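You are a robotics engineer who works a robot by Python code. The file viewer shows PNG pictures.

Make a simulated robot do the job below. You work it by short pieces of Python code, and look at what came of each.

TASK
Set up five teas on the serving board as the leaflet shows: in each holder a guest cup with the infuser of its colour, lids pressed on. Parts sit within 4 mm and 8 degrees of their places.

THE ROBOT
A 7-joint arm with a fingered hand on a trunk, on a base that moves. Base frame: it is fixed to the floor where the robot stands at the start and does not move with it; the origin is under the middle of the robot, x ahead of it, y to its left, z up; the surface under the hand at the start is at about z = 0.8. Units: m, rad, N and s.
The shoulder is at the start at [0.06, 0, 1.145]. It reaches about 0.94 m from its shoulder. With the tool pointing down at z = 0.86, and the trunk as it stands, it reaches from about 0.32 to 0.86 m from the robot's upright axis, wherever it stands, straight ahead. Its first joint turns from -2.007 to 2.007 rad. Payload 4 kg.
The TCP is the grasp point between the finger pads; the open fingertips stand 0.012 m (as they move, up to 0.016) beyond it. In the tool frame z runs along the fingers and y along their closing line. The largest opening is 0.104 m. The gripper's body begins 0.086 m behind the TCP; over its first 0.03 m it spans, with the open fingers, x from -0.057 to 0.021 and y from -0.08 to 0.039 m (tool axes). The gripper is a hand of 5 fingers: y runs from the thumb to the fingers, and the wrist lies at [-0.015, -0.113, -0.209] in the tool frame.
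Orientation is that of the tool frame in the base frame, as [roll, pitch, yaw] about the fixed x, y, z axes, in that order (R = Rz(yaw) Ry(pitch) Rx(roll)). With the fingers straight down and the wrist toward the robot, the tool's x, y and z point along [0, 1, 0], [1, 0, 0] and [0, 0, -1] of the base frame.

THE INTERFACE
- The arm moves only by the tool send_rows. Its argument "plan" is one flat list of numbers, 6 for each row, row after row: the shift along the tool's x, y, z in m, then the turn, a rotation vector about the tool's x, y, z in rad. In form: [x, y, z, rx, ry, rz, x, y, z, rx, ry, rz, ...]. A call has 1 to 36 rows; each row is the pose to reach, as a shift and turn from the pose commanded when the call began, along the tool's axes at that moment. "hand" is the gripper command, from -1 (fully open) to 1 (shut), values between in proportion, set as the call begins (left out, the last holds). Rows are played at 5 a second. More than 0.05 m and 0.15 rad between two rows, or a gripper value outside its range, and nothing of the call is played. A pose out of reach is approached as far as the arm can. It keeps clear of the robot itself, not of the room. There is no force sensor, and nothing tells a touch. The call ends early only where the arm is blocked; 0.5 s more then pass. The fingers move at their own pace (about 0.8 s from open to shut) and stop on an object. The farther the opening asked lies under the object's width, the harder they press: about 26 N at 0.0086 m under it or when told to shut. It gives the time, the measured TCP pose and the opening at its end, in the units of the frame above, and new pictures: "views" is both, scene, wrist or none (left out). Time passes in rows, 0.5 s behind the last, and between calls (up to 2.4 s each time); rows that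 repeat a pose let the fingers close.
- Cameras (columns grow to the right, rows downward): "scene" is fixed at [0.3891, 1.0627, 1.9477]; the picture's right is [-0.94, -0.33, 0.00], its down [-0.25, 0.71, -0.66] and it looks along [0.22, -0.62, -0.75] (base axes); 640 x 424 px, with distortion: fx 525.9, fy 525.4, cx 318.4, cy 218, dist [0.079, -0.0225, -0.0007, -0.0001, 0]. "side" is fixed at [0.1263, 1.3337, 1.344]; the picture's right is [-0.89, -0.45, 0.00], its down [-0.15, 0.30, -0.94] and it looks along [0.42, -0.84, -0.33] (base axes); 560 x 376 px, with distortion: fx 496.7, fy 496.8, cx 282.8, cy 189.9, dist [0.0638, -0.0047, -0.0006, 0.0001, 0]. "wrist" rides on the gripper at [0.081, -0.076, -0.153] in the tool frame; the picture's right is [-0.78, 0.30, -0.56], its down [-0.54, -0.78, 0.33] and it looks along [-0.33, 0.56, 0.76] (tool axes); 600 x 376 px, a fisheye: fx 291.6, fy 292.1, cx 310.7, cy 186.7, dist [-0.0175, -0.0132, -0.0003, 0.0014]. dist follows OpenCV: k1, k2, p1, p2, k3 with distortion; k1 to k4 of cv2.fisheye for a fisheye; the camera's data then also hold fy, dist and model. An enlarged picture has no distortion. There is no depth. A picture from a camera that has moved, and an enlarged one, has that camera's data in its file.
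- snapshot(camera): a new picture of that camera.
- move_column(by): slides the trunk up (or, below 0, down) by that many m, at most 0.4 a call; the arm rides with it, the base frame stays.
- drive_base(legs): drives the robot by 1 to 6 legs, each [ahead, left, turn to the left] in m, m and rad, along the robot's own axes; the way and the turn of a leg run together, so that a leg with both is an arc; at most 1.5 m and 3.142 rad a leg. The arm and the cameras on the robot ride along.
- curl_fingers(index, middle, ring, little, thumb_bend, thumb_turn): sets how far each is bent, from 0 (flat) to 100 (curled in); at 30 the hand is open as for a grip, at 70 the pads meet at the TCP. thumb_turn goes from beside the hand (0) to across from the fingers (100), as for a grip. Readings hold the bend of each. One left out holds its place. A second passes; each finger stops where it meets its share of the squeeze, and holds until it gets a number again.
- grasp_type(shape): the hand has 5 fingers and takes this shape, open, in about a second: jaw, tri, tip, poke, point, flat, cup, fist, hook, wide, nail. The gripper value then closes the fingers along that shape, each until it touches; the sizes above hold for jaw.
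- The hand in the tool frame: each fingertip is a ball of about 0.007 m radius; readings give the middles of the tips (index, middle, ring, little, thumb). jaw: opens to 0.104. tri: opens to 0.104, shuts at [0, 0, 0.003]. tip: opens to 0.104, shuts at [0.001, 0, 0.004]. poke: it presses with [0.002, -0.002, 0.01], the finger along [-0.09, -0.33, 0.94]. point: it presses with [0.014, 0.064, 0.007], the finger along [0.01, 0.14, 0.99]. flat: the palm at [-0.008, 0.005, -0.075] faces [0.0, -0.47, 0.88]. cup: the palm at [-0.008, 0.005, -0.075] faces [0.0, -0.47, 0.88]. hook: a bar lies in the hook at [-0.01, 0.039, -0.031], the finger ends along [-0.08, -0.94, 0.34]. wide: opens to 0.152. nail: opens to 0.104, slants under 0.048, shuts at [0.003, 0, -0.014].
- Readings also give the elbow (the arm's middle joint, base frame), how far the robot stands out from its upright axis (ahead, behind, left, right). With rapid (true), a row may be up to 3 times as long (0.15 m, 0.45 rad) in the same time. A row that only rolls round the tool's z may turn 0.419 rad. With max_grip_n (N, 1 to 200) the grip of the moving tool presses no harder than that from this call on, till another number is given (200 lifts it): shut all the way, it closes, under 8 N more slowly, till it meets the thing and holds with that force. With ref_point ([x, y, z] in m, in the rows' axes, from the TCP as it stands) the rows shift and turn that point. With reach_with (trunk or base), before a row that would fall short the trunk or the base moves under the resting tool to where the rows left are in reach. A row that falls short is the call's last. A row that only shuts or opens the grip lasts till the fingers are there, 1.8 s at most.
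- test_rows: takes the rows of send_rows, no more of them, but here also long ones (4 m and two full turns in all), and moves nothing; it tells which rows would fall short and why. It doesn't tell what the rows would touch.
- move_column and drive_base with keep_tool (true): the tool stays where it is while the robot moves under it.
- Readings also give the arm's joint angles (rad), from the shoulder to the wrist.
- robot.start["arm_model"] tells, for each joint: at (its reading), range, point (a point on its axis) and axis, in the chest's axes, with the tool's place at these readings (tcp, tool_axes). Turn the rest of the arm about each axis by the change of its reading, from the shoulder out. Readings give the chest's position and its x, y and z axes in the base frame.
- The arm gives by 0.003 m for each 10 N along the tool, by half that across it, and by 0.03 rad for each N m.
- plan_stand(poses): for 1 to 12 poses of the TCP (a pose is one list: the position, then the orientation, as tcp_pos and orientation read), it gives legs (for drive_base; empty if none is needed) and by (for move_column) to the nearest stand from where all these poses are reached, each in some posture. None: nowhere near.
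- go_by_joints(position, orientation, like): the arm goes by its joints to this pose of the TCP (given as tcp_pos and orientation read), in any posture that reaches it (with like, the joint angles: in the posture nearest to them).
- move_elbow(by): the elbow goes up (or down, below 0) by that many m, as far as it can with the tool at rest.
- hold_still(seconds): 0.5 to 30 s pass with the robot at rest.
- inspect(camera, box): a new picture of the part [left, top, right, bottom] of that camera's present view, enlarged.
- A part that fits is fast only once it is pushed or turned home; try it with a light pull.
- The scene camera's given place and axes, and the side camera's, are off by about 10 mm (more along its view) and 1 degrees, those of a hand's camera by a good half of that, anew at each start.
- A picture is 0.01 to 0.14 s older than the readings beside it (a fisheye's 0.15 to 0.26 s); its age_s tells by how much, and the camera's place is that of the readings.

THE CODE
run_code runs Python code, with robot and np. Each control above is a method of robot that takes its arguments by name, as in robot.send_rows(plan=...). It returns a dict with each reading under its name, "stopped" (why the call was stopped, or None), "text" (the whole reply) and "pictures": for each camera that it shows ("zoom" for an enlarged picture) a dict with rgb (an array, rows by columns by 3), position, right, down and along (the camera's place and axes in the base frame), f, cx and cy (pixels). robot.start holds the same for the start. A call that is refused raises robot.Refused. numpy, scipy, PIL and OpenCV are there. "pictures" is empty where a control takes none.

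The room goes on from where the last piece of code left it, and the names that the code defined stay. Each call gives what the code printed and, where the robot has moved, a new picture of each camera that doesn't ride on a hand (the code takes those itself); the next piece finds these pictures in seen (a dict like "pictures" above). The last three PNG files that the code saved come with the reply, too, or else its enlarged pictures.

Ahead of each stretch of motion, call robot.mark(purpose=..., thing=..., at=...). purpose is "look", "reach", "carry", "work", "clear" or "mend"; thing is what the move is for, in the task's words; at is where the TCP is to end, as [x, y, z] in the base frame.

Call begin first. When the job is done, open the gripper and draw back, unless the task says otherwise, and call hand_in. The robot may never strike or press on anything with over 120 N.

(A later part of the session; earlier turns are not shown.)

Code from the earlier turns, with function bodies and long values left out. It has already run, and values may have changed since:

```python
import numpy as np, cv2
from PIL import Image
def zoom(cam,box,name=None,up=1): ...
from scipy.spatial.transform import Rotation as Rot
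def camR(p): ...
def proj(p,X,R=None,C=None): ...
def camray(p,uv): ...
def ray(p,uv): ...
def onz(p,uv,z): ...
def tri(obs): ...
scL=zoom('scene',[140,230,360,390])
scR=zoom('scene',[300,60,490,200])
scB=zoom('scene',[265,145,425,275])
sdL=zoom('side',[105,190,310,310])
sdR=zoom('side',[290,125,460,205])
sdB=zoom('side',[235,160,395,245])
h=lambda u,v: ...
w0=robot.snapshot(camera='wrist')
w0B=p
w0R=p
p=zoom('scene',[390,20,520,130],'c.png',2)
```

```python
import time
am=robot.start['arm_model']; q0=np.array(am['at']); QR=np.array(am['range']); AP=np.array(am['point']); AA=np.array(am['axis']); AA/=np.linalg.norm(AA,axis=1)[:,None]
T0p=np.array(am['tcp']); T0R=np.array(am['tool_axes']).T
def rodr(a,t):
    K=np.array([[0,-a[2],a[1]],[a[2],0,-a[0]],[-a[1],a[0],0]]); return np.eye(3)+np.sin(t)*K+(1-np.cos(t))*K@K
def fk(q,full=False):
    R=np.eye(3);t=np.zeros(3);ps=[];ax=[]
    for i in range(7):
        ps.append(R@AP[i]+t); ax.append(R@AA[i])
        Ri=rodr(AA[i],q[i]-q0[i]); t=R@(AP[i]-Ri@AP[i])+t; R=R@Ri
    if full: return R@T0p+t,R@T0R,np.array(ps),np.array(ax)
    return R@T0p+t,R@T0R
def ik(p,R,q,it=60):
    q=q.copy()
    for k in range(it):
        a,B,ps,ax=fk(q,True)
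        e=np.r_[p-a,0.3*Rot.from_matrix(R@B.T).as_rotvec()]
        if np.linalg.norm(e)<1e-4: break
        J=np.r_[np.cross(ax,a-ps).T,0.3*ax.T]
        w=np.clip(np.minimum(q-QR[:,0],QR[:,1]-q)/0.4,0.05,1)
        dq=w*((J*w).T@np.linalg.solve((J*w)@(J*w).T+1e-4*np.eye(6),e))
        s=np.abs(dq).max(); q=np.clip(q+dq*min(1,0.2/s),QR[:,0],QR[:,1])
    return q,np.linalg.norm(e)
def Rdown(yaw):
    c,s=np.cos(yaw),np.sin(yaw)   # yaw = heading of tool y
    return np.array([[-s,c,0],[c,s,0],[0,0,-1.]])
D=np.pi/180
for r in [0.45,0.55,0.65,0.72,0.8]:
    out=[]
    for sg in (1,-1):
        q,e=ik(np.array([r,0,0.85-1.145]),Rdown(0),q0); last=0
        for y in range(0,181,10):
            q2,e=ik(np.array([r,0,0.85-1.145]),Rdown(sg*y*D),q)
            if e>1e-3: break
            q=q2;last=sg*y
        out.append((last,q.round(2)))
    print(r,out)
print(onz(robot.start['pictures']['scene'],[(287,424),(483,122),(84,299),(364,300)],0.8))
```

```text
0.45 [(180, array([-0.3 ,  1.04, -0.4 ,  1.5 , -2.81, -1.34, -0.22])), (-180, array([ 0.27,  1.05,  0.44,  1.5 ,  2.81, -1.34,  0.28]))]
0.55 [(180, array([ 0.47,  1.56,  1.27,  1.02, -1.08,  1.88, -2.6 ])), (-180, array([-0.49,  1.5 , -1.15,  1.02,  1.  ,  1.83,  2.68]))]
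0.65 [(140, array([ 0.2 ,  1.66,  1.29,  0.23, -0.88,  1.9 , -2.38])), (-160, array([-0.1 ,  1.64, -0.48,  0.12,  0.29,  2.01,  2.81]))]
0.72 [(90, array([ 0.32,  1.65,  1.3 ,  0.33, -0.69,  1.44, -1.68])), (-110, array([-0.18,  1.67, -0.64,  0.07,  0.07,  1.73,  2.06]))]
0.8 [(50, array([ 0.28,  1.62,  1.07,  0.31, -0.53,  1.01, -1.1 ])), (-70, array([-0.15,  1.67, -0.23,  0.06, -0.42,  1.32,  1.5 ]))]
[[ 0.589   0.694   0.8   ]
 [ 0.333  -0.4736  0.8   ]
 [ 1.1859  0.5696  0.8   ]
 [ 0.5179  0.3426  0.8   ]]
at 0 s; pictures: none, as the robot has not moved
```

```python
import os,glob
SIZE={'scene':(640,424),'side':(560,376),'wrist':(600,376)}
BASE={'scene':robot.start['pictures']['scene'],'side':robot.start['pictures']['side']}
def zoom_at(cam,X,rad,base=None):
    b=BASE[cam] if base is None else base
    X=np.array(X,float); uv=proj(b,X)[0]; d=np.linalg.norm(X-b['position']); s=b['f']*rad/d
    W,H=SIZE[cam]
    box=[max(0,uv[0]-s),max(0,uv[1]-s),min(W,uv[0]+s),min(H,uv[1]+s)]
    p=robot.inspect(camera=cam,box=[float(round(v)) for v in box])['pictures']['zoom']; p['cam']=cam
    return p
def gam(im,g=0.7): return (255*(im/255.)**g).astype(np.uint8)
def tile(ims,cols,name,size=None):
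    if size: ims=[cv2.resize(i,size,interpolation=cv2.INTER_CUBIC) for i in ims]
    H=max(i.shape[0] for i in ims);W=max(i.shape[1] for i in ims); rows=-(-len(ims)//cols)
    o=np.zeros((rows*H,cols*W,3),np.uint8)
    for k,i in enumerate(ims): o[k//cols*H:k//cols*H+i.shape[0],k%cols*W:k%cols*W+i.shape[1]]=i
    Image.fromarray(o).save(name)
ps=[zoom_at('side',[0.86,0.53,0.83],0.06),zoom_at('side',[0.599,0.3485,0.838],0.045),zoom_at('side',[0.436,-0.186,0.85],0.055),zoom_at('side',[0.5656,-0.313,0.815],0.045)]
for p in ps: print(p['f'],p['rgb'].shape)
tile([gam(p['rgb']) for p in ps],2,'a.png',(840,564))
```

```text
3818.7 (375, 560, 3)
5044.9 (375, 560, 3)
5667.9 (375, 560, 3)
7478.7 (375, 560, 3)
at 0 s; pictures: a.png
```

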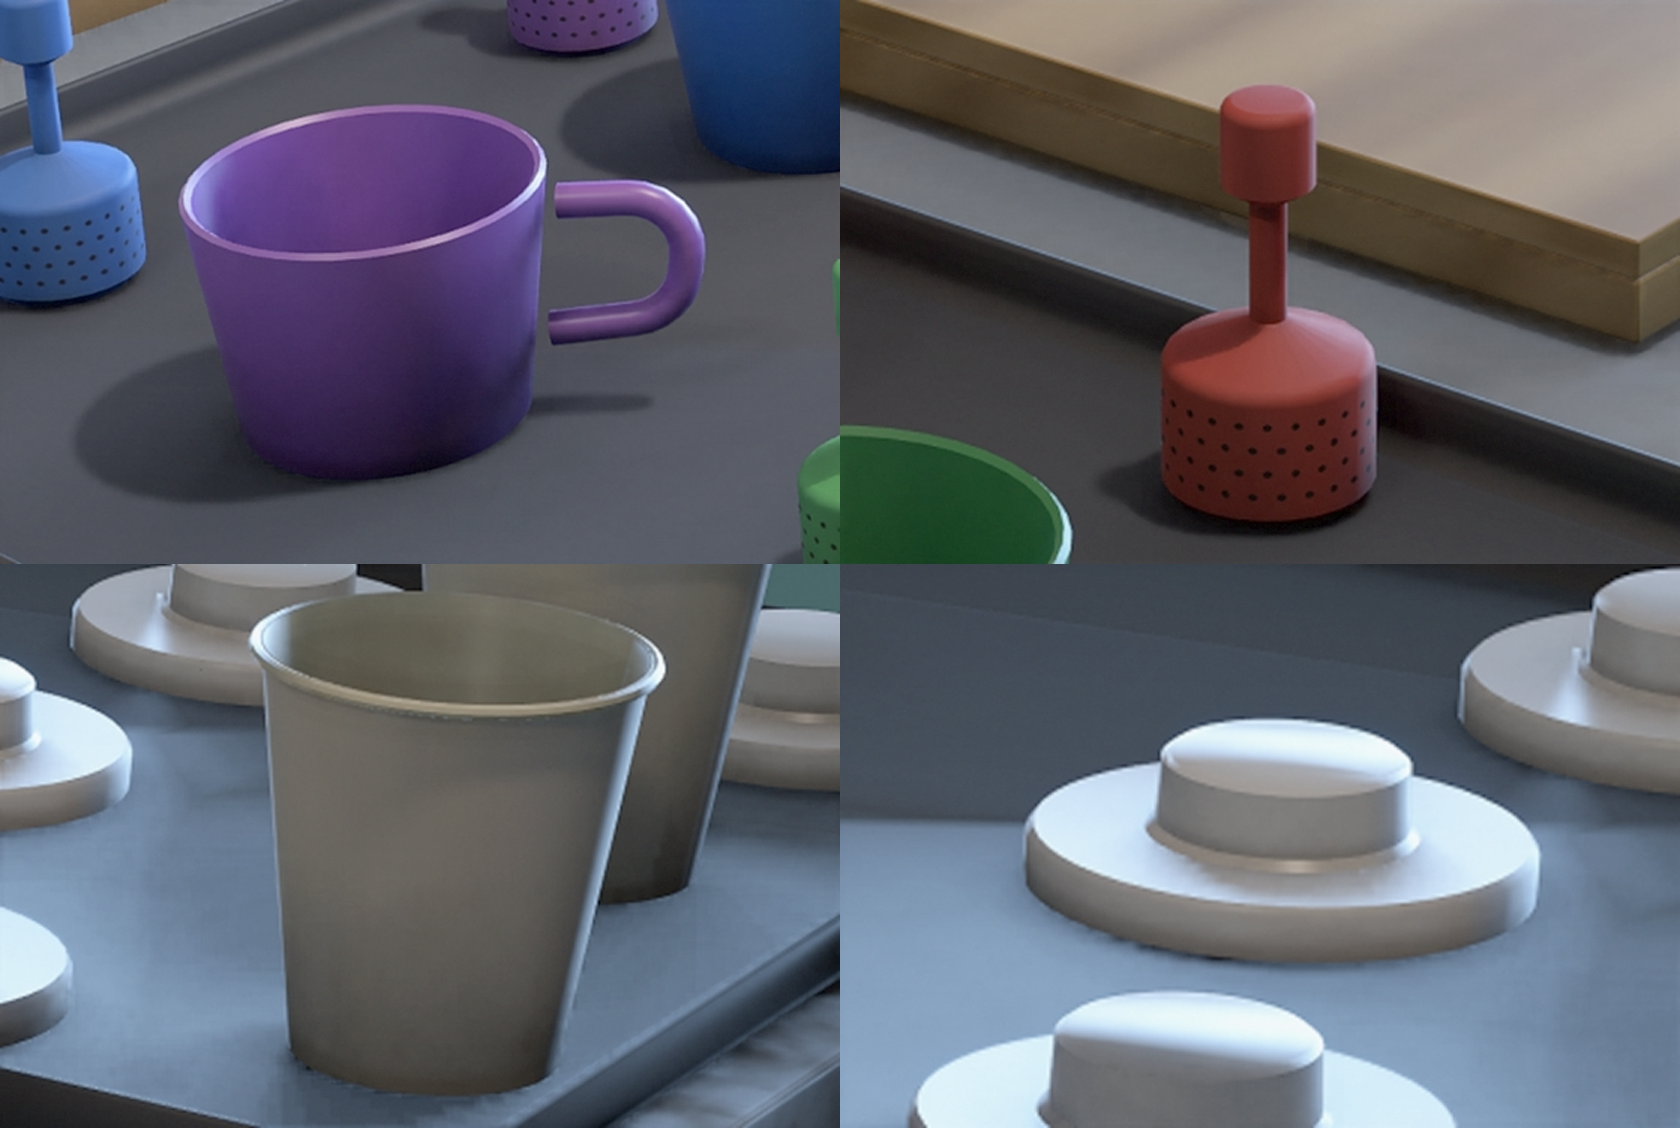

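```python
src=r'''
import numpy as np, cv2
from scipy.ndimage import map_coordinates
PAR={}; PRI={}
def setp(k,v,s): 
    PAR[k]=np.atleast_1d(np.array(v,float)).copy(); PRI[k]=(PAR[k].copy(),np.ones_like(PAR[k])*np.array(s,float))
def rv(v): return cv2.Rodrigues(np.array(v,float))[0]
def camkeys(p): return ['cam_'+p['cam']]+([p['pose']] if p.get('pose') else [])
def campose(p):
    if '_R' not in p: p['_R']=camR(p)
    R=p['_R']; C=np.array(p['position'],float)
    for k in camkeys(p):
        d=PAR[k]; C=C+R.T@d[:3]; R=rv(d[3:])@R
    return R,C
def cproj(p,X):
    R,C=campose(p); return proj(p,X,R,C)
def cal(p):
    R,C=campose(p); q={k:v for k,v in p.items() if k!='_R'}; q.update(position=C,right=R[0],down=R[1],along=R[2]); return q
def un(a): return a/np.maximum(np.linalg.norm(a,axis=-1,keepdims=True),1e-12)
def ring(C,R,z,rho,n,mode='all',slope=0,side=1):
    ph=(np.arange(n)+.5)*2*np.pi/n; e=np.c_[np.cos(ph),np.sin(ph),0*ph]; t=np.c_[-np.sin(ph),np.cos(ph),0*ph]
    P=R*e+[0,0,z]; v=un(C-P); m=un(np.cross(t,v)); m*=np.sign((m*e).sum(1))[:,None]*side
    f=((e-[0,0,slope])*v).sum(1)
    ok={'all':np.ones(n,bool),'far':f<-0.03,'near':f>0.03}[mode]
    return P+rho*m,t,ok
def wall(C,r1,z1,r2,z2,n):
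    s=(r2-r1)/(z2-z1); d=np.hypot(C[0],C[1]); a=np.arctan2(C[1],C[0]); c=(r1+s*(C[2]-z1))/max(d,1e-9)
    ok=abs(c)<0.97; b=np.arccos(np.clip(c,-1,1)); P=[];T=[]
    for ph in (a+b,a-b):
        e=np.array([np.cos(ph),np.sin(ph),0]); u=(np.arange(n)+.5)/n
        A=r1*e+[0,0,z1];B=r2*e+[0,0,z2]; P.append(A+u[:,None]*(B-A)); T.append(np.tile(un(B-A),(n,1)))
    return np.vstack(P),np.vstack(T),np.full(2*n,ok)
def seg(A,B,n):
    A=np.array(A,float);B=np.array(B,float);u=(np.arange(n)+.5)/n
    return A+u[:,None]*(B-A),np.tile(un(B-A),(n,1)),np.ones(n,bool)
def cat(L): return [np.concatenate(x) for x in zip(*L)]
def shape(kind,C):
    s=PAR['s_'+kind]
    if kind=='holder':
        R,Ri,H,Rb,hx,hz1,hz2,hr,hc=s; sl=(R-Rb)/H
        L=[ring(C,R-.0004,H-.0004,.0004,64,'far',sl),ring(C,Ri,H,0,48,'near',sl),wall(C,Rb+sl*.004,.004,R-sl*.003,H-.003,10),ring(C,Rb-.002,.002,.002,48,'near',sl)]
        a=np.linspace(0,np.pi/2,5)[1:-1]
        pts=[(x,hz1) for x in np.linspace(R+.006,hx-hc,5)]+[(hx-hc+hc*np.sin(t),hz1-hc+hc*np.cos(t)) for t in a]+[(hx,z) for z in np.linspace(hz1-hc,hz2+hc,2)]+[(hx-hc+hc*np.cos(t),hz2+hc-hc*np.sin(t)) for t in a]+[(x,hz2) for x in np.linspace(hx-hc,R+.006,5)]
        ang=np.r_[np.zeros(5),a,np.full(2,np.pi/2),a+np.pi/2,np.full(5,np.pi)]
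        P=np.array([(x,0,z) for x,z in pts]);T=np.c_[np.cos(ang),0*ang,-np.sin(ang)]
        v=un(C-P); m=np.cross(T,v); ok=np.linalg.norm(m,axis=1)>0.45; m=un(m)
        L+=[(P+hr*m,T,ok),(P-hr*m,T,ok)]
        return cat(L)
    if kind=='cup':
        R,rho,H,Rt,Rb=s; sl=(Rt-Rb)/H
        return cat([ring(C,R,H-rho,rho,72,'far',sl),ring(C,R,H-rho,rho,48,'near',sl,-1),wall(C,Rb+sl*.003,.003,Rt-sl*.008,H-.008,14),ring(C,Rb,0.0,0,40,'near',sl)])
    if kind=='inf':
        Rb,Hb,Rs,Rk,H,Hk=s
        return cat([ring(C,Rb-.002,.002,.002,32,'near'),wall(C,Rb,.004,Rb,Hb-.003,6),ring(C,Rb-.003,Hb-.003,.003,32,'far'),wall(C,Rs,Hb+.008,Rs,H-Hk-.002,5),wall(C,Rk,H-Hk+.002,Rk,H-.002,6),ring(C,Rk-.002,H-.002,.002,24,'far'),ring(C,Rk-.001,H-Hk+.001,.001,20,'near')])
    if kind=='lid':
        R,H,Rk,Hk=s
        return cat([ring(C,R-.0007,H-.0007,.0007,72,'far'),ring(C,R,0,0,72,'near'),wall(C,R,.001,R,H-.001,3),ring(C,Rk-.001,Hk-.001,.001,32,'far'),wall(C,Rk,H+.002,Rk,Hk-.001,3)])
    if kind=='board':
        a,b,r,x1,x2,dy=s; L=[]
        for x,y in recs(): 
            P,T,ok=ring(C-[x,y,0],r,0,0,36); L.append((P+[x,y,0],T,ok))
        cs=[(a,b,0),(a,-b,0),(-a,-b,0),(-a,b,0)]
        L+=[seg(cs[i],cs[(i+1)%4],30) for i in range(4)]
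        return cat(L)
def recs():
    a,b,r,x1,x2,dy=PAR['s_board']; return [(x1,dy),(x1,0),(x1,-dy),(x2,dy/2),(x2,-dy/2)]
def solids(kind):
    s=PAR['s_'+kind]
    if kind=='holder': return [(s[3],0,s[0],s[2])]
    if kind=='cup': return [(s[4],0,s[3],s[2])]
    if kind=='inf': return [(s[0],0,s[0],s[1]),(s[2],s[1],s[2],s[4]),(s[3],s[4]-s[5],s[3],s[4])]
    if kind=='lid': return [(s[0],0,s[0],s[1]),(s[2],s[1],s[2],s[3])]
    return []
OBJ={}   # name -> dict(kind, z=key of support height or None)
def okeys(n): 
    o=OBJ[n]; return [n,'s_'+o['kind']]+([o['z']] if o.get('z') else [])
def opose(n):
    o=OBJ[n]; v=PAR[n]; t=v[:3].copy()
    if o.get('z'): t[2]+=PAR[o['z']][0]
    return rv([v[4],v[5],0])@rv([0,0,v[3]]),t
def addobj(n,kind,pos,yaw=0,z=None,sz=None,tilt=1e-5,sxy=0.05):
    OBJ[n]=dict(kind=kind,z=z); setp(n,[*pos,yaw,0,0],[sxy,sxy,sz if sz else (1e-5 if z else 0.05),1 if kind in('holder','board') else 1e-5,tilt,tilt])
def contour(n,C):
    R,t=opose(n); P,T,ok=shape(OBJ[n]['kind'],R.T@(C-t)); return P@R.T+t,T@R.T,ok
LIVE=set()
def visible(n,P,C,others=None):
    ok=np.ones(len(P),bool); v=un(C-P); S=P[:,None,:]+v[:,None,:]*np.arange(0.003,0.22,0.002)[None,:,None]
    for m in set(LIVE if others is None else others)|{n}:
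        R,t=opose(m)
        if np.linalg.norm(t[:2]-P[:,:2].mean(0))>0.45: continue
        Q=(S-t)@R; r=np.hypot(Q[...,0],Q[...,1]); z=Q[...,2]; g=-0.0007 if m==n else 0.0015
        for r1,z1,r2,z2 in solids(OBJ[m]['kind']):
            ins=(z>z1-g)&(z<z2+g)&(r<r1+(r2-r1)*(z-z1)/(z2-z1)+g)
            if m!=n and OBJ[m]['kind'] in('holder','cup'):
                Q0=(P-t)@R; inside=(np.hypot(Q0[:,0],Q0[:,1])<r2)&(Q0[:,2]>z1-.002)
                ins&=~(inside[:,None]&(r<r1+(r2-r1)*(z-z1)/(z2-z1)-.003))
            ok&=~ins.any(1)
    return ok
def prep(p):
    if '_g' not in p: p['_g']=cv2.GaussianBlur((p['rgb']/255.).astype(np.float32)**0.6,(0,0),1.0)
    return p['_g']
def profiles(p,uv,nn,offs):
    g=prep(p); tt=np.c_[-nn[:,1],nn[:,0]]; acc=0
    for a in (-2,0,2):
        X=uv[:,None,:]+nn[:,None,:]*offs[None,:,None]+a*tt[:,None,:]
        acc=acc+cv2.remap(g,X[...,0].astype(np.float32),X[...,1].astype(np.float32),cv2.INTER_LINEAR,borderMode=cv2.BORDER_REPLICATE)
    return acc/3
def imgcont(p,n):
    R,C=campose(p); P,T,ok=contour(n,C); ok=ok&visible(n,P,C,p.get('live'))&((P-C)@R[2]>0.02)
    uv=proj(p,P,R,C); t=un(proj(p,P+1e-4*T,R,C)-uv); nn=np.c_[t[:,1],-t[:,0]]
    H,W=p['rgb'].shape[:2]; ok&=(uv[:,0]>4)&(uv[:,0]<W-5)&(uv[:,1]>4)&(uv[:,1]<H-5)
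    for poly in p.get('mask',[]):
        pl=np.array(poly,np.float32); ok&=np.array([cv2.pointPolygonTest(pl,(float(a),float(b)),False)<0 for a,b in uv])
    if p.get('hand') is not None: ok&=handfree(p['hand'],P,C)
    e=un(np.cross(T,P-C)); sc=np.abs(((proj(p,P+1e-4*e,R,C)-uv)*nn).sum(1))/1e-4  # px per m
    return P,uv,nn,ok,np.maximum(sc,1)
def handfree(balls,P,C):
    ok=np.ones(len(P),bool); d=np.linalg.norm(P-C,axis=1); v=(P-C)/d[:,None]
    for b in balls:
        w=b[:3]-C; s=v@w; ok&=~((w@w-s*s<b[3]**2)&(s<d+b[3])&(s>0))
    return ok
def assoc(p,n,w,thr=0.006):
    P,uv,nn,ok,sc=imgcont(p,n); idx=np.where(ok)[0]
    if len(idx)<6: return None
    W=max(3.0,w*np.median(sc[idx])); offs=np.arange(-np.ceil(W)-1,np.ceil(W)+1.01,0.5)
    pr=profiles(p,uv[idx],nn[idx],offs); G=np.linalg.norm(np.gradient(pr,0.5,axis=1),axis=2)
    pk=np.zeros_like(G,bool); pk[:,1:-1]=(G[:,1:-1]>=G[:,2:])&(G[:,1:-1]>G[:,:-2])
    S=G*pk*np.exp(-0.5*(offs/W)**2)*(np.abs(offs)<=W); j=S.argmax(1); a=np.arange(len(idx)); good=S[a,j]>thr; j=np.clip(j,1,len(offs)-2)
    y0,y1,y2=G[a,j-1],G[a,j],G[a,j+1]; o=offs[j]+0.25*(y0-y2)/np.minimum(y0-2*y1+y2,-1e-9)
    pt=uv[idx]+nn[idx]*o[:,None]
    if good.sum()<6: return None
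    return dict(p=p,n=n,idx=idx[good],pt=pt[good],nn=nn[idx][good],sc=sc[idx][good],wt=np.clip(y1[good]/0.025,0.3,1),tot=len(idx))
def resid(o):
    if 'fn' in o: return o['fn']()
    R,C=campose(o['p']); P,T,ok=contour(o['n'],C)
    return ((proj(o['p'],P[o['idx']],R,C)-o['pt'])*o['nn']).sum(1)/o['sc']
def solve(obs,free,iters=3,sig=0.0006,c=0.0005):
    free=list(free); off={};N=0
    for k in free: off[k]=N; N+=len(PAR[k])
    for it in range(iters):
        A=np.zeros((N,N));b=np.zeros(N)
        for k in free:
            m,s=PRI[k]; i=np.arange(off[k],off[k]+len(m)); A[i,i]+=1/s**2; b[i]+=(m-PAR[k])/s**2
        for o in obs:
            r=resid(o); ks=[k for k in (o['keys'] if 'fn' in o else camkeys(o['p'])+okeys(o['n'])) if k in off]; J=[];I=[]
            for k in ks:
                for j in range(len(PAR[k])):
                    if PRI[k][1][j]<2e-5: continue
                    PAR[k][j]+=1e-5; J.append((resid(o)-r)/1e-5); PAR[k][j]-=1e-5; I.append(off[k]+j)
            if not I: continue
            J=np.array(J); w=np.ones(len(r))/o['sig']**2 if 'fn' in o else o['wt']/(1+(r/c)**2)/sig**2
            A[np.ix_(I,I)]+=(J*w)@J.T; b[I]-=(J*w)@r
        d=np.linalg.solve(A,b)
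        for k in free: PAR[k]+=d[off[k]:off[k]+len(PAR[k])]
    S=np.sqrt(np.diag(np.linalg.inv(A)))
    return {k:S[off[k]:off[k]+len(PAR[k])] for k in free}
def shift2d(p,n,rng):
    P,uv,nn,ok,sc=imgcont(p,n); idx=np.where(ok)[0]
    if len(idx)<6: return np.zeros(2),0
    W=int(rng*np.median(sc[idx]))+1; g=prep(p); gx=cv2.Sobel(g,cv2.CV_32F,1,0)/8; gy=cv2.Sobel(g,cv2.CV_32F,0,1)/8
    s=np.arange(-W,W+1,max(1,W//25)); DX,DY=np.meshgrid(s,s); X=(uv[idx,0][:,None]+DX.ravel()).astype(np.float32); Y=(uv[idx,1][:,None]+DY.ravel()).astype(np.float32)
    G=np.linalg.norm(cv2.remap(gx,X,Y,cv2.INTER_LINEAR)*nn[idx,0,None,None]+cv2.remap(gy,X,Y,cv2.INTER_LINEAR)*nn[idx,1,None,None],axis=2)
    S=np.minimum(G,0.04).mean(0); k=S.argmax(); return np.array([DX.ravel()[k],DY.ravel()[k]],float),S[k]
def overlay(p,names,obs=None,up=1):
    im=gam(p['rgb']); im=cv2.resize(im,None,fx=up,fy=up,interpolation=cv2.INTER_CUBIC) if up!=1 else im.copy()
    for n in names:
        P,uv,nn,ok,sc=imgcont(p,n)
        for a in uv[ok]: cv2.circle(im,tuple(int(round(x)) for x in ((a+.5)*up-.5)*16),20,(0,255,255),-1,cv2.LINE_AA,4)
    return im
'''
open('vis.py','w').write(src); exec(src)
setp('cam_scene',np.zeros(6),[.01,.01,.02,.017,.017,.017]); setp('cam_side',np.zeros(6),[.01,.01,.02,.017,.017,.017]); setp('cam_wrist',np.zeros(6),[.005,.005,.008,.01,.01,.01])
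setp('s_holder',[.0356,.0335,.051,.0285,.063,.043,.016,.0035,.012],.003)
setp('s_cup',[.0357,.0015,.078,.034,.024],[.003,.0005,.003,.003,.003]); setp('s_inf',[.017,.024,.003,.0075,.065,.0145],.003); setp('s_lid',[.039,.009,.019,.022],.003)
setp('s_board',[.12,.177,.031,.0605,-.043,.12],.005)
setp('zL',.803,.02); setp('zR',.808,.02)
addobj('board','board',[.6486,.0734,.8228],-12.1*D,tilt=1e-5)
COL=['blue','red','green','yellow','purple']
for c,xy,yw in zip(COL,[(.8704,.3822),(.7117,.3755),(.6036,.4849),(.6591,.579),(.8671,.5341)],[210,268,-20,115,205]): addobj('h_'+c,'holder',[*xy,0],yw*D,'zL')
for c,xy in zip(COL,[(.9726,.5141),(.5991,.3485),(.7354,.5424),(.7035,.4639),(.9542,.3632)]): addobj('i_'+c,'inf',[*xy,0],0,'zL')
for i,xy in enumerate([(.8048,-.2234),(.6995,-.2),(.7231,-.4726),(.4353,-.3057),(.4358,-.1861)]): addobj('c%d'%(i+1),'cup',[*xy,0],0,'zR')
l45=onz(scR,[h(424,356),h(1017,365)],.830); print(l45)
for i,xy in enumerate([(.5406,-.1771),(.5656,-.313),(.5269,-.4248),l45[0,:2],l45[1,:2]]): addobj('l%d'%(i+1),'lid',[*xy,0],0,'zR')
LIVE.update(OBJ)
for p,c in [(scL,'scene'),(scR,'scene'),(scB,'scene'),(sdL,'side'),(sdR,'side'),(sdB,'side'),(w0B,'wrist'),(w0R,'wrist')]: p['cam']=c
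tile([overlay(p,list(OBJ)) for p in (scL,sdL,scR,sdR,scB,sdB)],2,'a.png')
tile([overlay(p,list(OBJ)) for p in (w0B,w0R)],2,'b.png')
```

```text
[[ 0.7266 -0.3149  0.83  ]
 [ 0.415  -0.4154  0.83  ]]
at 0 s; pictures: a.png, b.png
```

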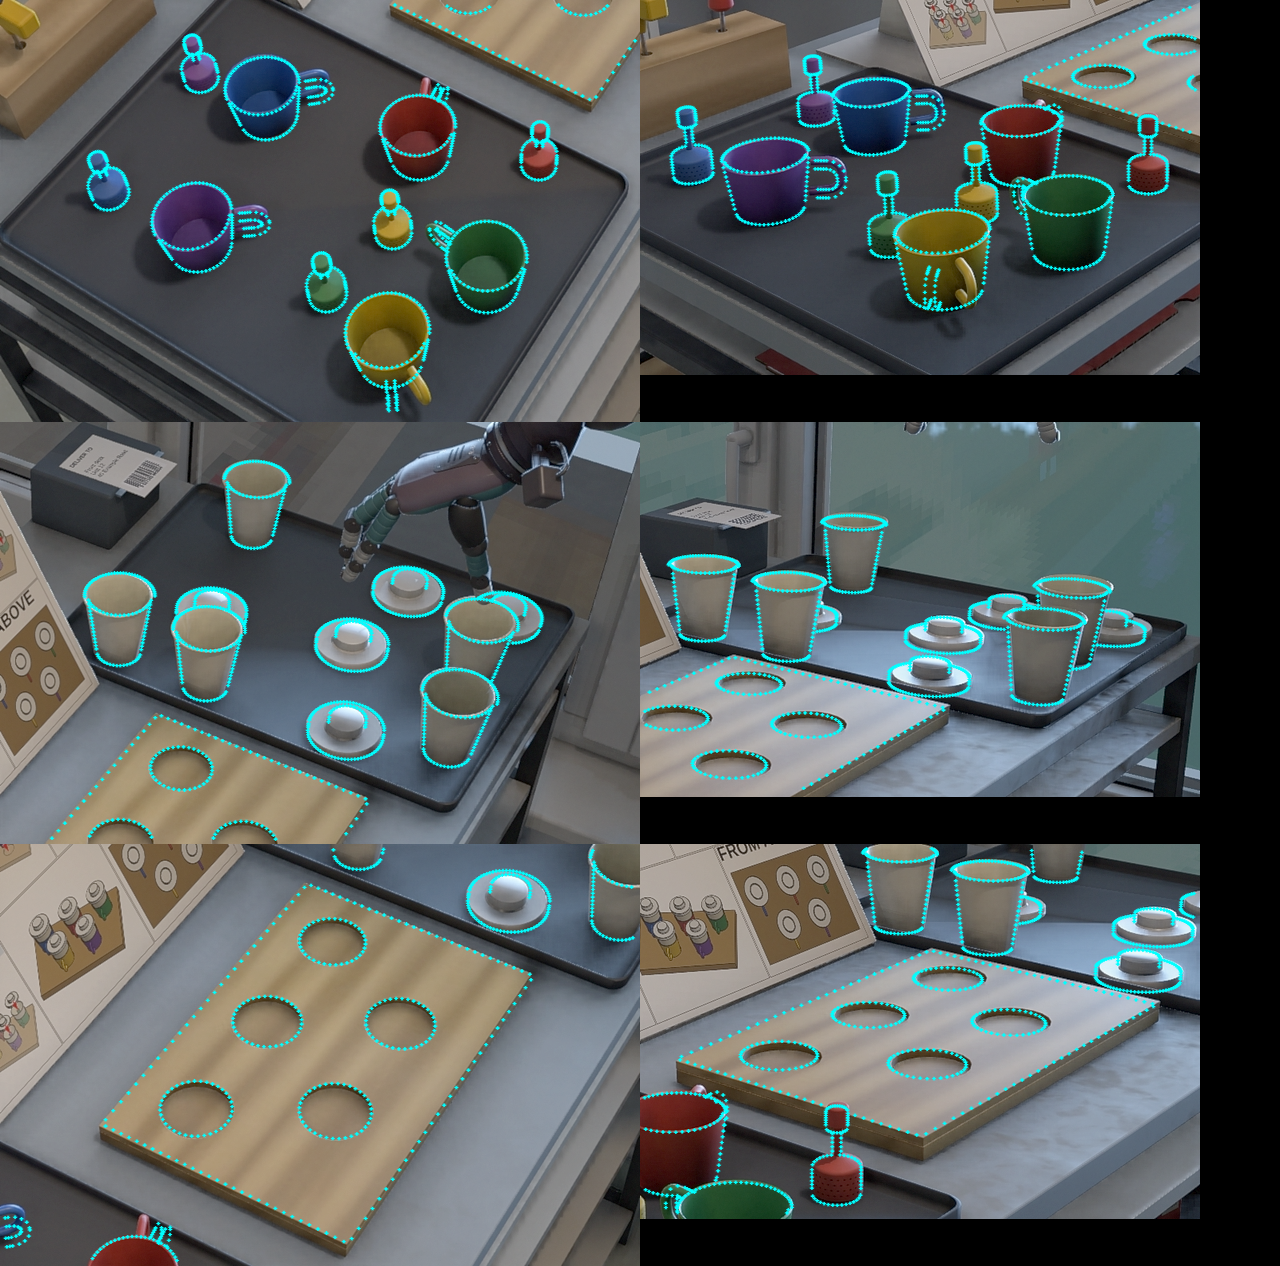

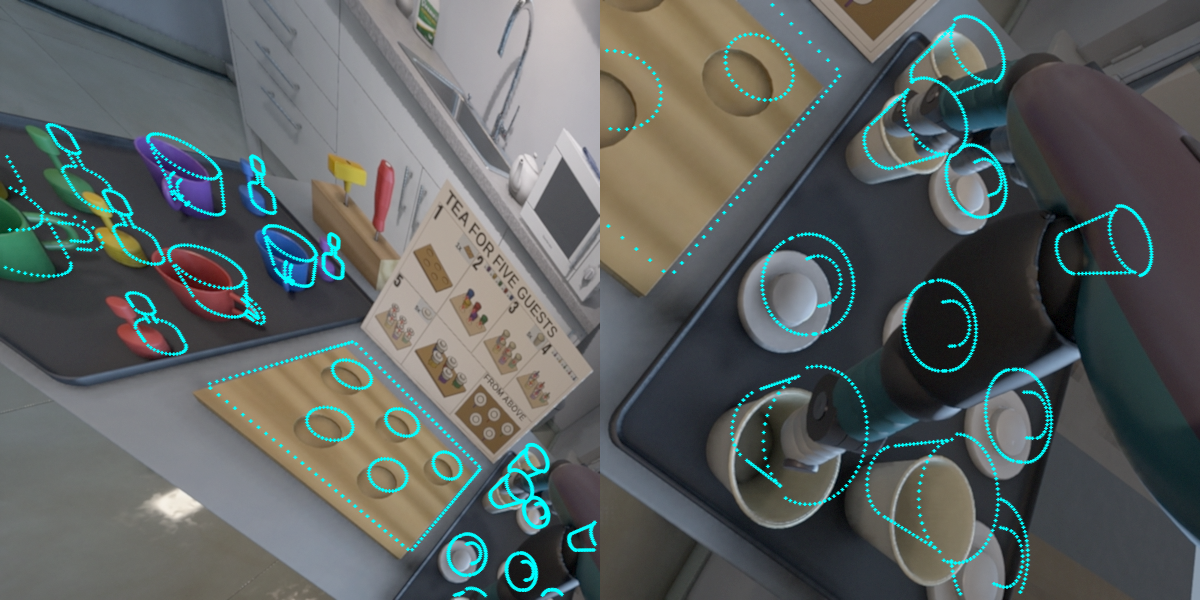

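```python
def Rt(r): return Rot.from_euler('xyz',r['orientation']).as_matrix(),np.array(r['tcp_pos'])
def tips(r):
    R,t=Rt(r); return np.array(r['fingertips'])@R.T+t
setp('w0',np.zeros(6),[.0007]*3+[.0015]*3); w0B['pose']=w0R['pose']='w0'
PTS=[]
def ptobs(p,uv,Xf,keys,sig):
    uv=np.array(uv,float)
    def fn():
        X=Xf(); R,C=campose(p); d=camray(p,uv)[0]; Y=R@(X-C); e=np.cross(Y,d); return e
    return dict(fn=fn,keys=camkeys(p)+keys,sig=sig)
def objpt(n,loc):
    def f():
        R,t=opose(n); l=loc() if callable(loc) else loc; return R@np.array(l)+t
    return f
bc=[lambda:(PAR['s_board'][0],PAR['s_board'][1],0),lambda:(-PAR['s_board'][0],PAR['s_board'][1],0),lambda:(-PAR['s_board'][0],-PAR['s_board'][1],0),lambda:(PAR['s_board'][0],-PAR['s_board'][1],0)]
for l,a,b,c in zip(bc,[(199,567),(693,800),(1062,259),(611,78)],[(72,435),(567,588),(1040,314),(583,208)],[(689,694),(386,785),(801,1116),(945,947)]):
    for p,uv in((scB,a),(sdB,b),(w0B,c)): PTS.append(ptobs(p,h(*uv),objpt('board',l),okeys('board'),.001))
for n,a,b,c in [('i_blue',(193,315),(91,220),(489,321)),('i_purple',(382,80),(344,116),(648,478)),('i_red',(1078,252),(1018,231),(232,600)),('i_yellow',(778,392),(669,290),(182,390)),('i_green',(642,519),(493,351),(69,258))]:
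    for p,uv in((scL,a),(sdL,b),(w0B,c)): PTS.append(ptobs(p,h(*uv),objpt(n,(0,0,.065)),okeys(n),.002))
for n,a,b,c in [('c4',(959,394),(870,325),(666,1036)),('c5',(915,541),(814,389),(370,913))]:
    for p,uv in((scR,a),(sdR,b),(w0R,c)): PTS.append(ptobs(p,h(*uv),objpt(n,(0,0,.078)),okeys(n),.002))
for n,a,b,c in [('l1',(690,592),(585,479),(392,596)),('l3',(815,313),(739,353),(822,862))]:
    for p,uv in((scR,a),(sdR,b),(w0R,c)): PTS.append(ptobs(p,h(*uv),objpt(n,(0,0,.022)),okeys(n),.002))
for n,a,b in [('h_blue',(523,170),(463,182)),('h_red',(834,251),(763,241)),('h_green',(971,511),(857,386)),('h_yellow',(775,662),(604,465)),('h_purple',(385,434),(250,314))]:
    for p,uv in((scL,a),(sdL,b)): PTS.append(ptobs(p,h(*uv),objpt(n,(0,0,.051)),okeys(n),.002))
for n,a,b in [('c1',(236,345),(130,284)),('c2',(414,413),(301,317)),('c3',(509,113),(432,197))]:
    for p,uv in((scR,a),(sdR,b)): PTS.append(ptobs(p,h(*uv),objpt(n,(0,0,.078)),okeys(n),.002))
for n,a,b in [('l2',(703,420),(613,398)),('l4',(424,356),None),('l5',(1017,365),(948,385))]:
    for p,uv in((scR,a),(sdR,b)): 
        if uv: PTS.append(ptobs(p,h(*uv),objpt(n,(0,0,.022)),okeys(n),.002))
CAMS=['cam_scene','cam_side','cam_wrist']
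s=solve(PTS,CAMS+['w0','zL','zR']+list(OBJ),5)
for k in CAMS+['zL','zR','board']: print(k,PAR[k],s[k])
print(np.array([np.linalg.norm(resid(o))*1000 for o in PTS]).round(1))
T=tips(robot.start)
fz=[zoom_at('scene',T[:2].mean(0),.035),zoom_at('scene',T[4],.035),zoom_at('side',T[:2].mean(0),.035),zoom_at('side',T[4],.035)]
def drawtips(p,T,up=1):
    im=gam(p['rgb']).copy(); R,C=campose(p)
    for X in T:
        a=cproj(p,X)[0]; r=p['f']*.007/((X-C)@R[2]); cv2.circle(im,tuple(int(v*16) for v in a),int(r*16),(0,255,255),1,cv2.LINE_AA,4)
    return im
tile([drawtips(p,T) for p in fz]+[drawtips(w0R,T)],2,'a.png')
```

```text
cam_scene [ 0.0074  0.0029  0.002   0.0049 -0.     -0.0114] [0.0065 0.0064 0.0068 0.004  0.0046 0.0052]
cam_side [ 0.0007  0.0032  0.0063  0.0053 -0.0028 -0.0126] [0.0067 0.0054 0.0065 0.0026 0.0051 0.0033]
cam_wrist [ 0.0029 -0.0037  0.0008 -0.0008 -0.0071 -0.0031] [0.0042 0.0043 0.006  0.005  0.0049 0.0048]
zL [0.7996] [0.0053]
zR [0.794] [0.0056]
board [ 0.6408  0.0776  0.8129 -0.2161  0.      0.    ] [0.005  0.0048 0.0053 0.0056 0.     0.    ]
[1.2 0.5 0.3 0.1 0.3 0.7 0.3 0.5 1.2 0.9 0.5 0.8 0.9 0.6 1.  0.5 0.7 0.4 0.2 0.5 0.4 0.5 0.3 0.4 0.5 0.3 0.6 0.4 0.9 1.1 0.8 1.3 1.6 0.5 0.2 0.6 0.7 1.  1.
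 0.2 0.3 0.5 1.  0.3 0.5 0.2 0.4 0.2 0.5 0.3 0.4 0.3 0.7 0.2 0.4 0.1 0.2 0.  0.7 1.4]
at 0 s; pictures: a.png
```

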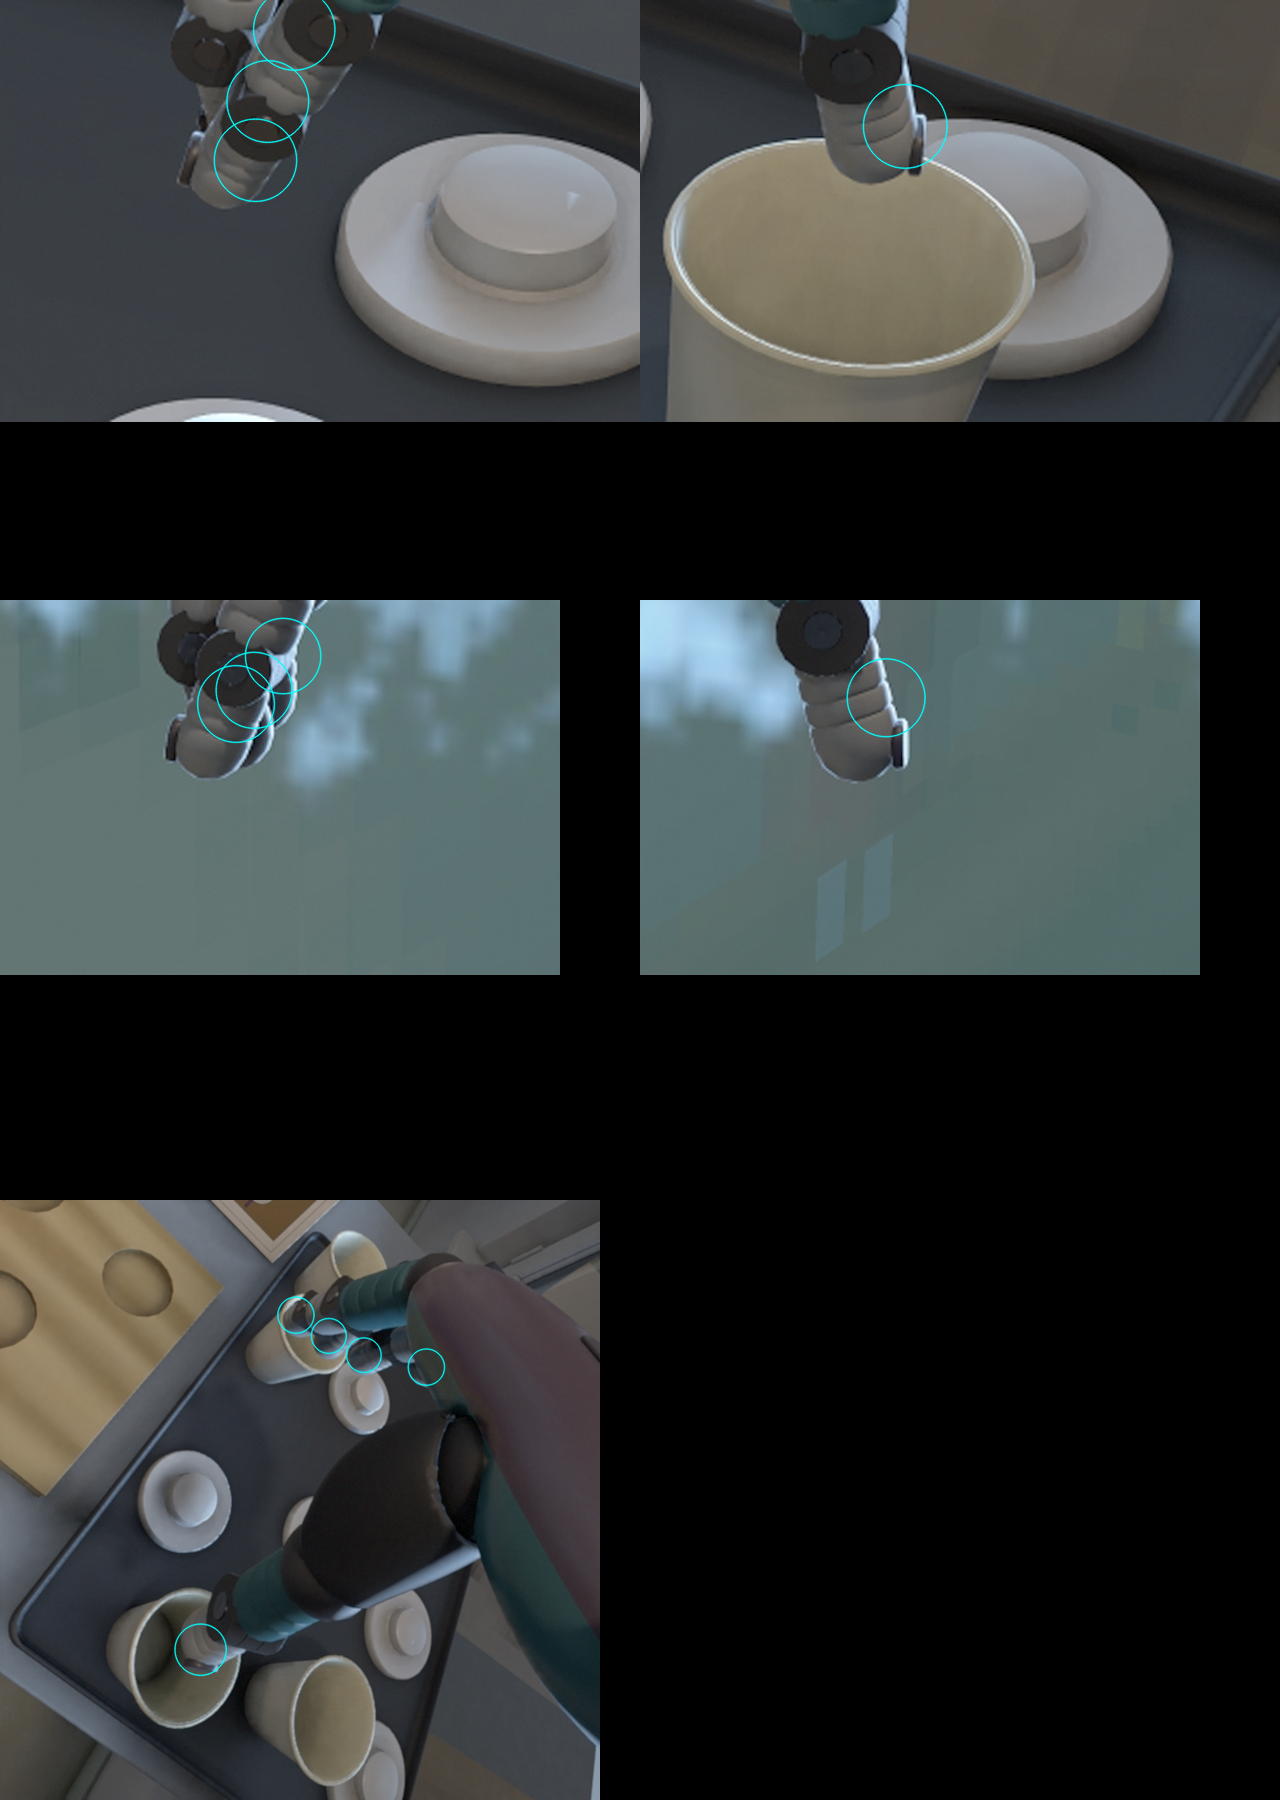

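```python
setp('t0',np.zeros(3),.0007)
TIPO=[]
for p,uv,i in [(fz[0],(226,174),0),(fz[1],(227,143),4),(fz[2],(210,145),0),(fz[3],(215,141),4)]:
    TIPO.append(ptobs(p,uv,(lambda X:(lambda:X+PAR['t0']))(T[i].copy()),['t0'],.001))
for p,uv,i in [(w0R,(200,449),4),(w0R,(300,122),0),(w0R,(329,143),1)]:
    TIPO.append(ptobs(p,uv,(lambda X:(lambda:X+PAR['t0']))(T[i].copy()),['t0'],.001))
s=solve(PTS+TIPO,CAMS+['w0','t0','zL','zR']+list(OBJ),4)
def centre(n):
    R,t=opose(n); return t+R[:,2]*{'holder':.03,'cup':.042,'inf':.032,'lid':.008,'board':0}[OBJ[n]['kind']]
RAD={'holder':.075,'cup':.055,'inf':.045,'lid':.05}
def shoot(cam,X,rad,base=None):
    b=dict(BASE[cam] if base is None else base); b['cam']=cam; b.pop('_R',None)
    p=zoom_at(cam,X,rad,cal(b))
    if b.get('pose'): p['pose']=b['pose']
    if b.get('hand') is not None: p['hand']=b['hand']
    p['live']=set(LIVE); return p
def recpos(i):
    R,t=opose('board'); return R@np.array([*recs()[i],0])+t
PIC=[]
for cam in ('scene','side'):
    for n in OBJ:
        if n!='board': p=shoot(cam,centre(n),RAD[OBJ[n]['kind']]); p['objs']=[n]; PIC.append(p)
    Rb,tb=opose('board')
    for a,b in [(.06,.11),(.06,-.11),(-.06,.11),(-.06,-.11)]:
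        p=shoot(cam,tb+Rb@[a,b,0],.095); p['objs']=['board']; PIC.append(p)
for n,y in zip(COL,[222,282,-12,142,213]): PAR['h_'+n][3]=y*D
tile([overlay(p,p['objs']) for p in PIC if p['objs'][0][0]=='h'],3,'a.png',(480,318))
```

```text
at 0 s; pictures: a.png
```

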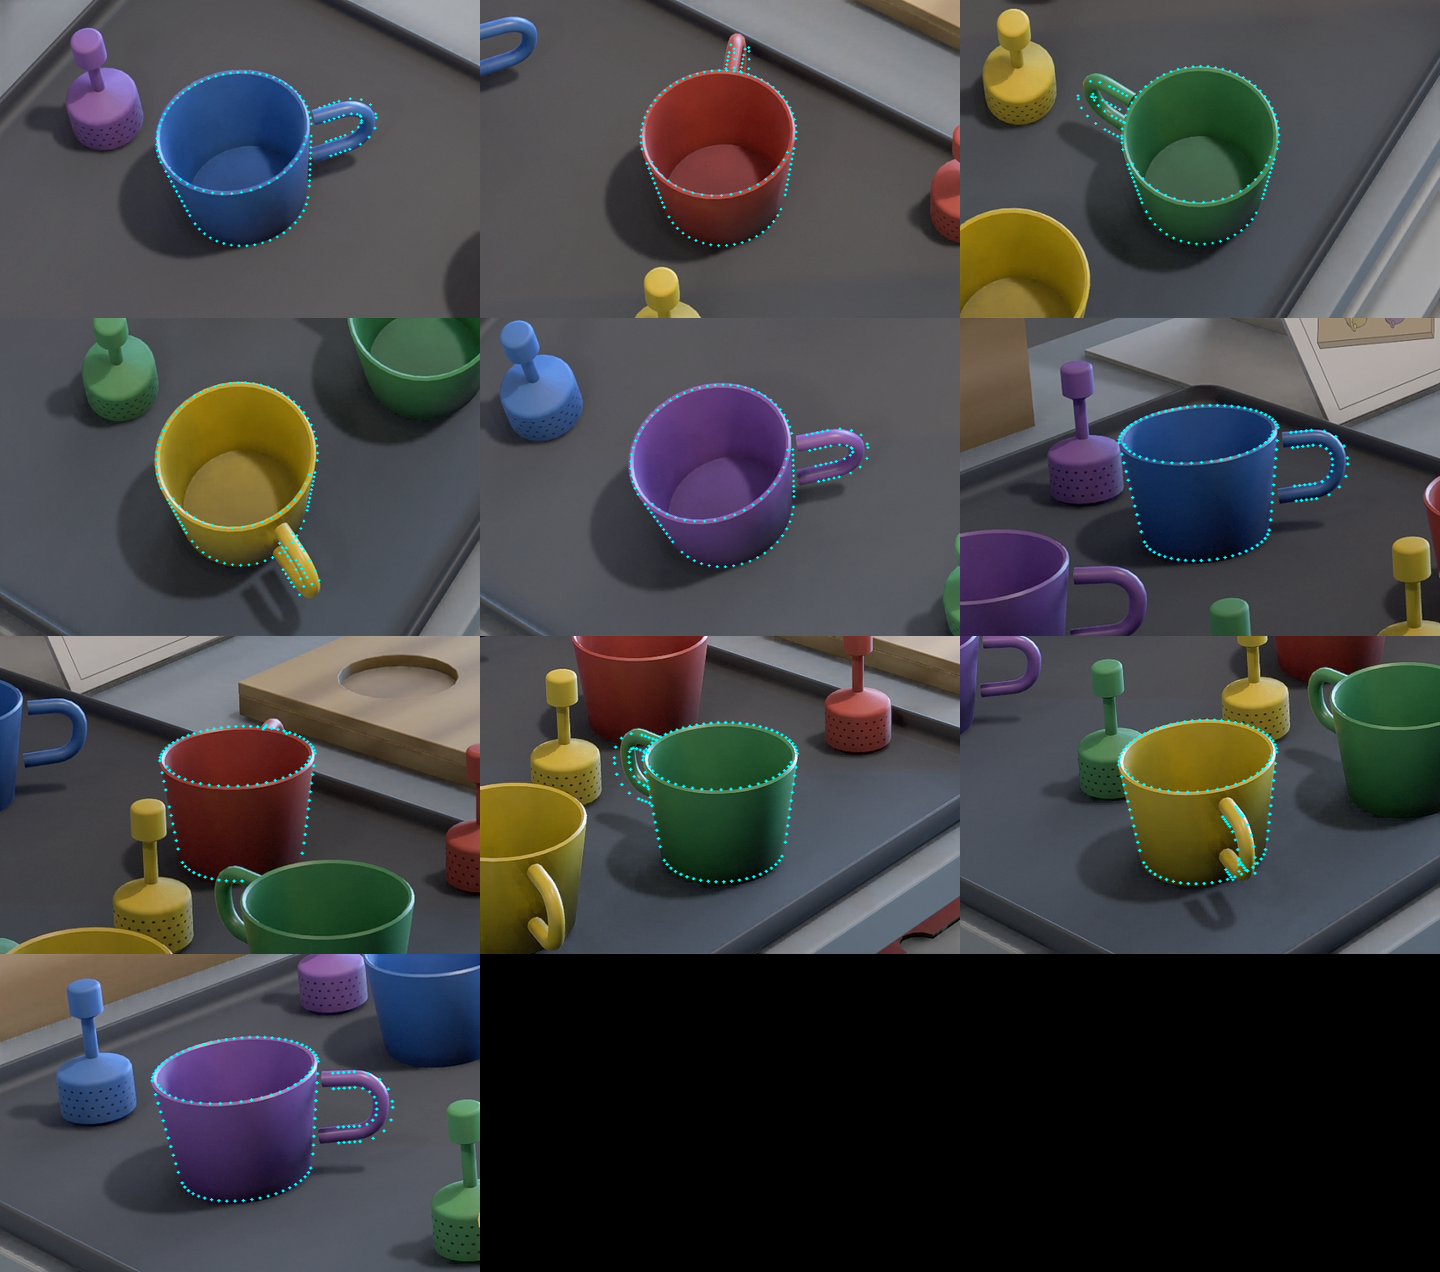

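```python
def handballs(r):
    R,t=Rt(r); F=np.array(r['fingertips']); B=[]
    def chain(pts,rs,n=6):
        for (a,b,ra,rb) in zip(pts[:-1],pts[1:],rs[:-1],rs[1:]):
            for u in np.linspace(0,1,n): B.append([*(np.array(a)*(1-u)+np.array(b)*u),ra*(1-u)+rb*u])
    for i in range(4):
        k=np.array([F[i][0]*0.9+.004,.025,-.074]); m=(F[i]+k)/2+np.array([0,1,0])*np.sqrt(max(0,.046**2-(np.linalg.norm(F[i]-k)/2)**2))*.8
        chain([F[i],m,k],[.009,.012,.013])
    k=np.array([0,-.035,-.095]); chain([F[4],(F[4]+k)/2+[0,-.008,0],k],[.010,.015,.02])
    for x in (0,-.03): chain([(x,.015,-.085),(x,-.07,-.14)],[.024,.028],8)
    B=np.array(B); B[:,:3]=B[:,:3]@R.T+t; return B
def wristbase(r,name):
    b=robot.snapshot(camera='wrist')['pictures']['wrist']; b['cam']='wrist'; b['pose']=name; b['hand']=handballs(r)
    if name not in PAR: setp(name,np.zeros(6),[.0007]*3+[.0015]*3)
    return b
def inview(b,X,m=10):
    uv=cproj(b,X)[0]; return m<uv[0]<600-m and m<uv[1]<376-m
wb=wristbase(robot.start,'w0')
for n in OBJ:
    if n!='board' and inview(wb,centre(n)) and n not in('c3','l2'):
        p=shoot('wrist',centre(n),RAD[OBJ[n]['kind']],wb); p['objs']=[n]; PIC.append(p); print(n,p['f'])
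Rb,tb=opose('board')
for a,b in [(.06,.11),(.06,-.11),(-.06,.11),(-.06,-.11)]:
    p=shoot('wrist',tb+Rb@[a,b,0],.1,wb); p['objs']=['board']; PIC.append(p)
PAR['h_green'][3]=-22*D; PAR['h_red'][3]=284*D
PAR['s_holder'][4:7]=[.0605,.0435,.0145]
SH=['s_holder','s_cup','s_inf','s_lid','s_board']
def allobs(pics,w): return [o for o in (assoc(p,n,w) for p in pics for n in p['objs']) if o]
t0=time.time()
for w in (.003,.002,.0015,.001,.0008):
    O=allobs(PIC,w); s=solve(O+TIPO+(PTS if w>.0015 else []),CAMS+SH+['w0','t0','zL','zR']+list(OBJ),2,c=w/3)
    r=np.concatenate([resid(o) for o in O]); print(w,len(r),np.median(np.abs(r))*1e3,time.time()-t0)
for k in CAMS+SH+['zL','zR','t0','w0']+list(OBJ): print(k,PAR[k],s[k][:4])
tile([overlay(p,p['objs']) for p in PIC if p['cam']=='wrist'],4,'a.png',(400,400))
```

```text
h_red 386.8
h_green 408.8
i_red 367.9
c1 2238.3
c2 2238.3
c4 2226.8
c5 1590.9
l1 2238.3
l3 2238.3
l4 2238.3
0.003 6227 0.13473140214781876 4.549463272094727
0.002 6229 0.10887071959841096 8.019138813018799
0.0015 6216 0.09811738999412185 10.371858596801758
0.001 6178 0.09072324905632168 13.26881456375122
0.0008 6168 0.08548956459545276 16.379677057266235
cam_scene [ 0.0064  0.0072  0.004   0.0015 -0.005  -0.0062] [0.0046 0.0019 0.0069 0.0004]
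cam_side [ 0.0059 -0.0007  0.0069  0.0031 -0.0027 -0.0094] [0.0058 0.0016 0.0071 0.0002]
cam_wrist [ 0.0038 -0.0063 -0.0082  0.0006  0.0012 -0.0004] [0.0011 0.0012 0.0015 0.0027]
s_holder [0.0351 0.0332 0.0521 0.0283 0.0615 0.0456 0.0188 0.0035 0.012 ] [0.0002 0.0002 0.0003 0.0002]
s_cup [0.0353 0.0015 0.0777 0.0349 0.0243] [0.0002 0.0001 0.0004 0.0002]
s_inf [0.0168 0.0247 0.0029 0.0074 0.0662 0.0144] [0.0001 0.0002 0.0001 0.0001]
s_lid [0.0388 0.0081 0.0189 0.0207] [0.0002 0.0001 0.0001 0.0002]
s_board [ 0.119   0.1767  0.0313  0.0575 -0.0446  0.1191] [0.0006 0.0009 0.0002 0.0003]
zL [0.8078] [0.0017]
zR [0.8074] [0.0017]
t0 [ 0.     -0.0001 -0.0001] [0.0007 0.0007 0.0007]
w0 [ 0.0001 -0.0001 -0.0001  0.      0.     -0.    ] [0.0007 0.0007 0.0007 0.0015]
board [ 0.6328  0.0833  0.8244 -0.2133  0.      0.    ] [0.0013 0.0013 0.0017 0.004 ]
h_blue [0.854  0.3872 0.     3.8066 0.     0.    ] [0.0027 0.0029 0.     0.0062]
h_red [0.6956 0.3844 0.     4.9347 0.     0.    ] [0.0022 0.0026 0.     0.005 ]
h_green [ 0.5901  0.492   0.     -0.4079  0.      0.    ] [0.0024 0.0029 0.     0.0058]
h_yellow [0.6449 0.5858 0.     2.49   0.     0.    ] [0.0028 0.0034 0.     0.0047]
h_purple [0.8497 0.5396 0.     3.6918 0.     0.    ] [0.0031 0.0035 0.     0.0063]
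i_blue [0.953  0.5199 0.     0.     0.     0.    ] [0.0034 0.0036 0.     0.    ]
i_red [0.5845 0.3575 0.     0.     0.     0.    ] [0.0019 0.0023 0.     0.    ]
i_green [0.7192 0.5498 0.     0.     0.     0.    ] [0.0028 0.0033 0.     0.    ]
i_yellow [0.6872 0.4724 0.     0.     0.     0.    ] [0.0025 0.0029 0.     0.    ]
i_purple [0.9343 0.3704 0.     0.     0.     0.    ] [0.0029 0.003  0.     0.    ]
c1 [ 0.7859 -0.2125  0.      0.      0.      0.    ] [0.0019 0.0017 0.     0.    ]
c2 [ 0.6819 -0.1893  0.      0.      0.      0.    ] [0.0015 0.0014 0.     0.    ]
c3 [ 0.7037 -0.4612  0.      0.      0.      0.    ] [0.0022 0.0024 0.     0.    ]
c4 [ 0.4197 -0.2951  0.      0.      0.      0.    ] [0.0012 0.0016 0.     0.    ]
c5 [ 0.421  -0.1754  0.      0.      0.      0.    ] [0.001  0.0012 0.     0.    ]
l1 [ 0.5243 -0.1648  0.      0.      0.      0.    ] [0.001  0.0012 0.     0.    ]
l2 [ 0.5481 -0.3001  0.      0.      0.      0.    ] [0.0013 0.0016 0.     0.    ]
l3 [ 0.5088 -0.4099  0.      0.      0.      0.    ] [0.0016 0.0021 0.     0.    ]
l4 [ 0.705  -0.3031  0.      0.      0.      0.    ] [0.0018 0.0018 0.     0.    ]
l5 [ 0.3954 -0.401   0.      0.      0.      0.    ] [0.0016 0.0021 0.     0.    ]
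at 0 s; pictures: a.png
```

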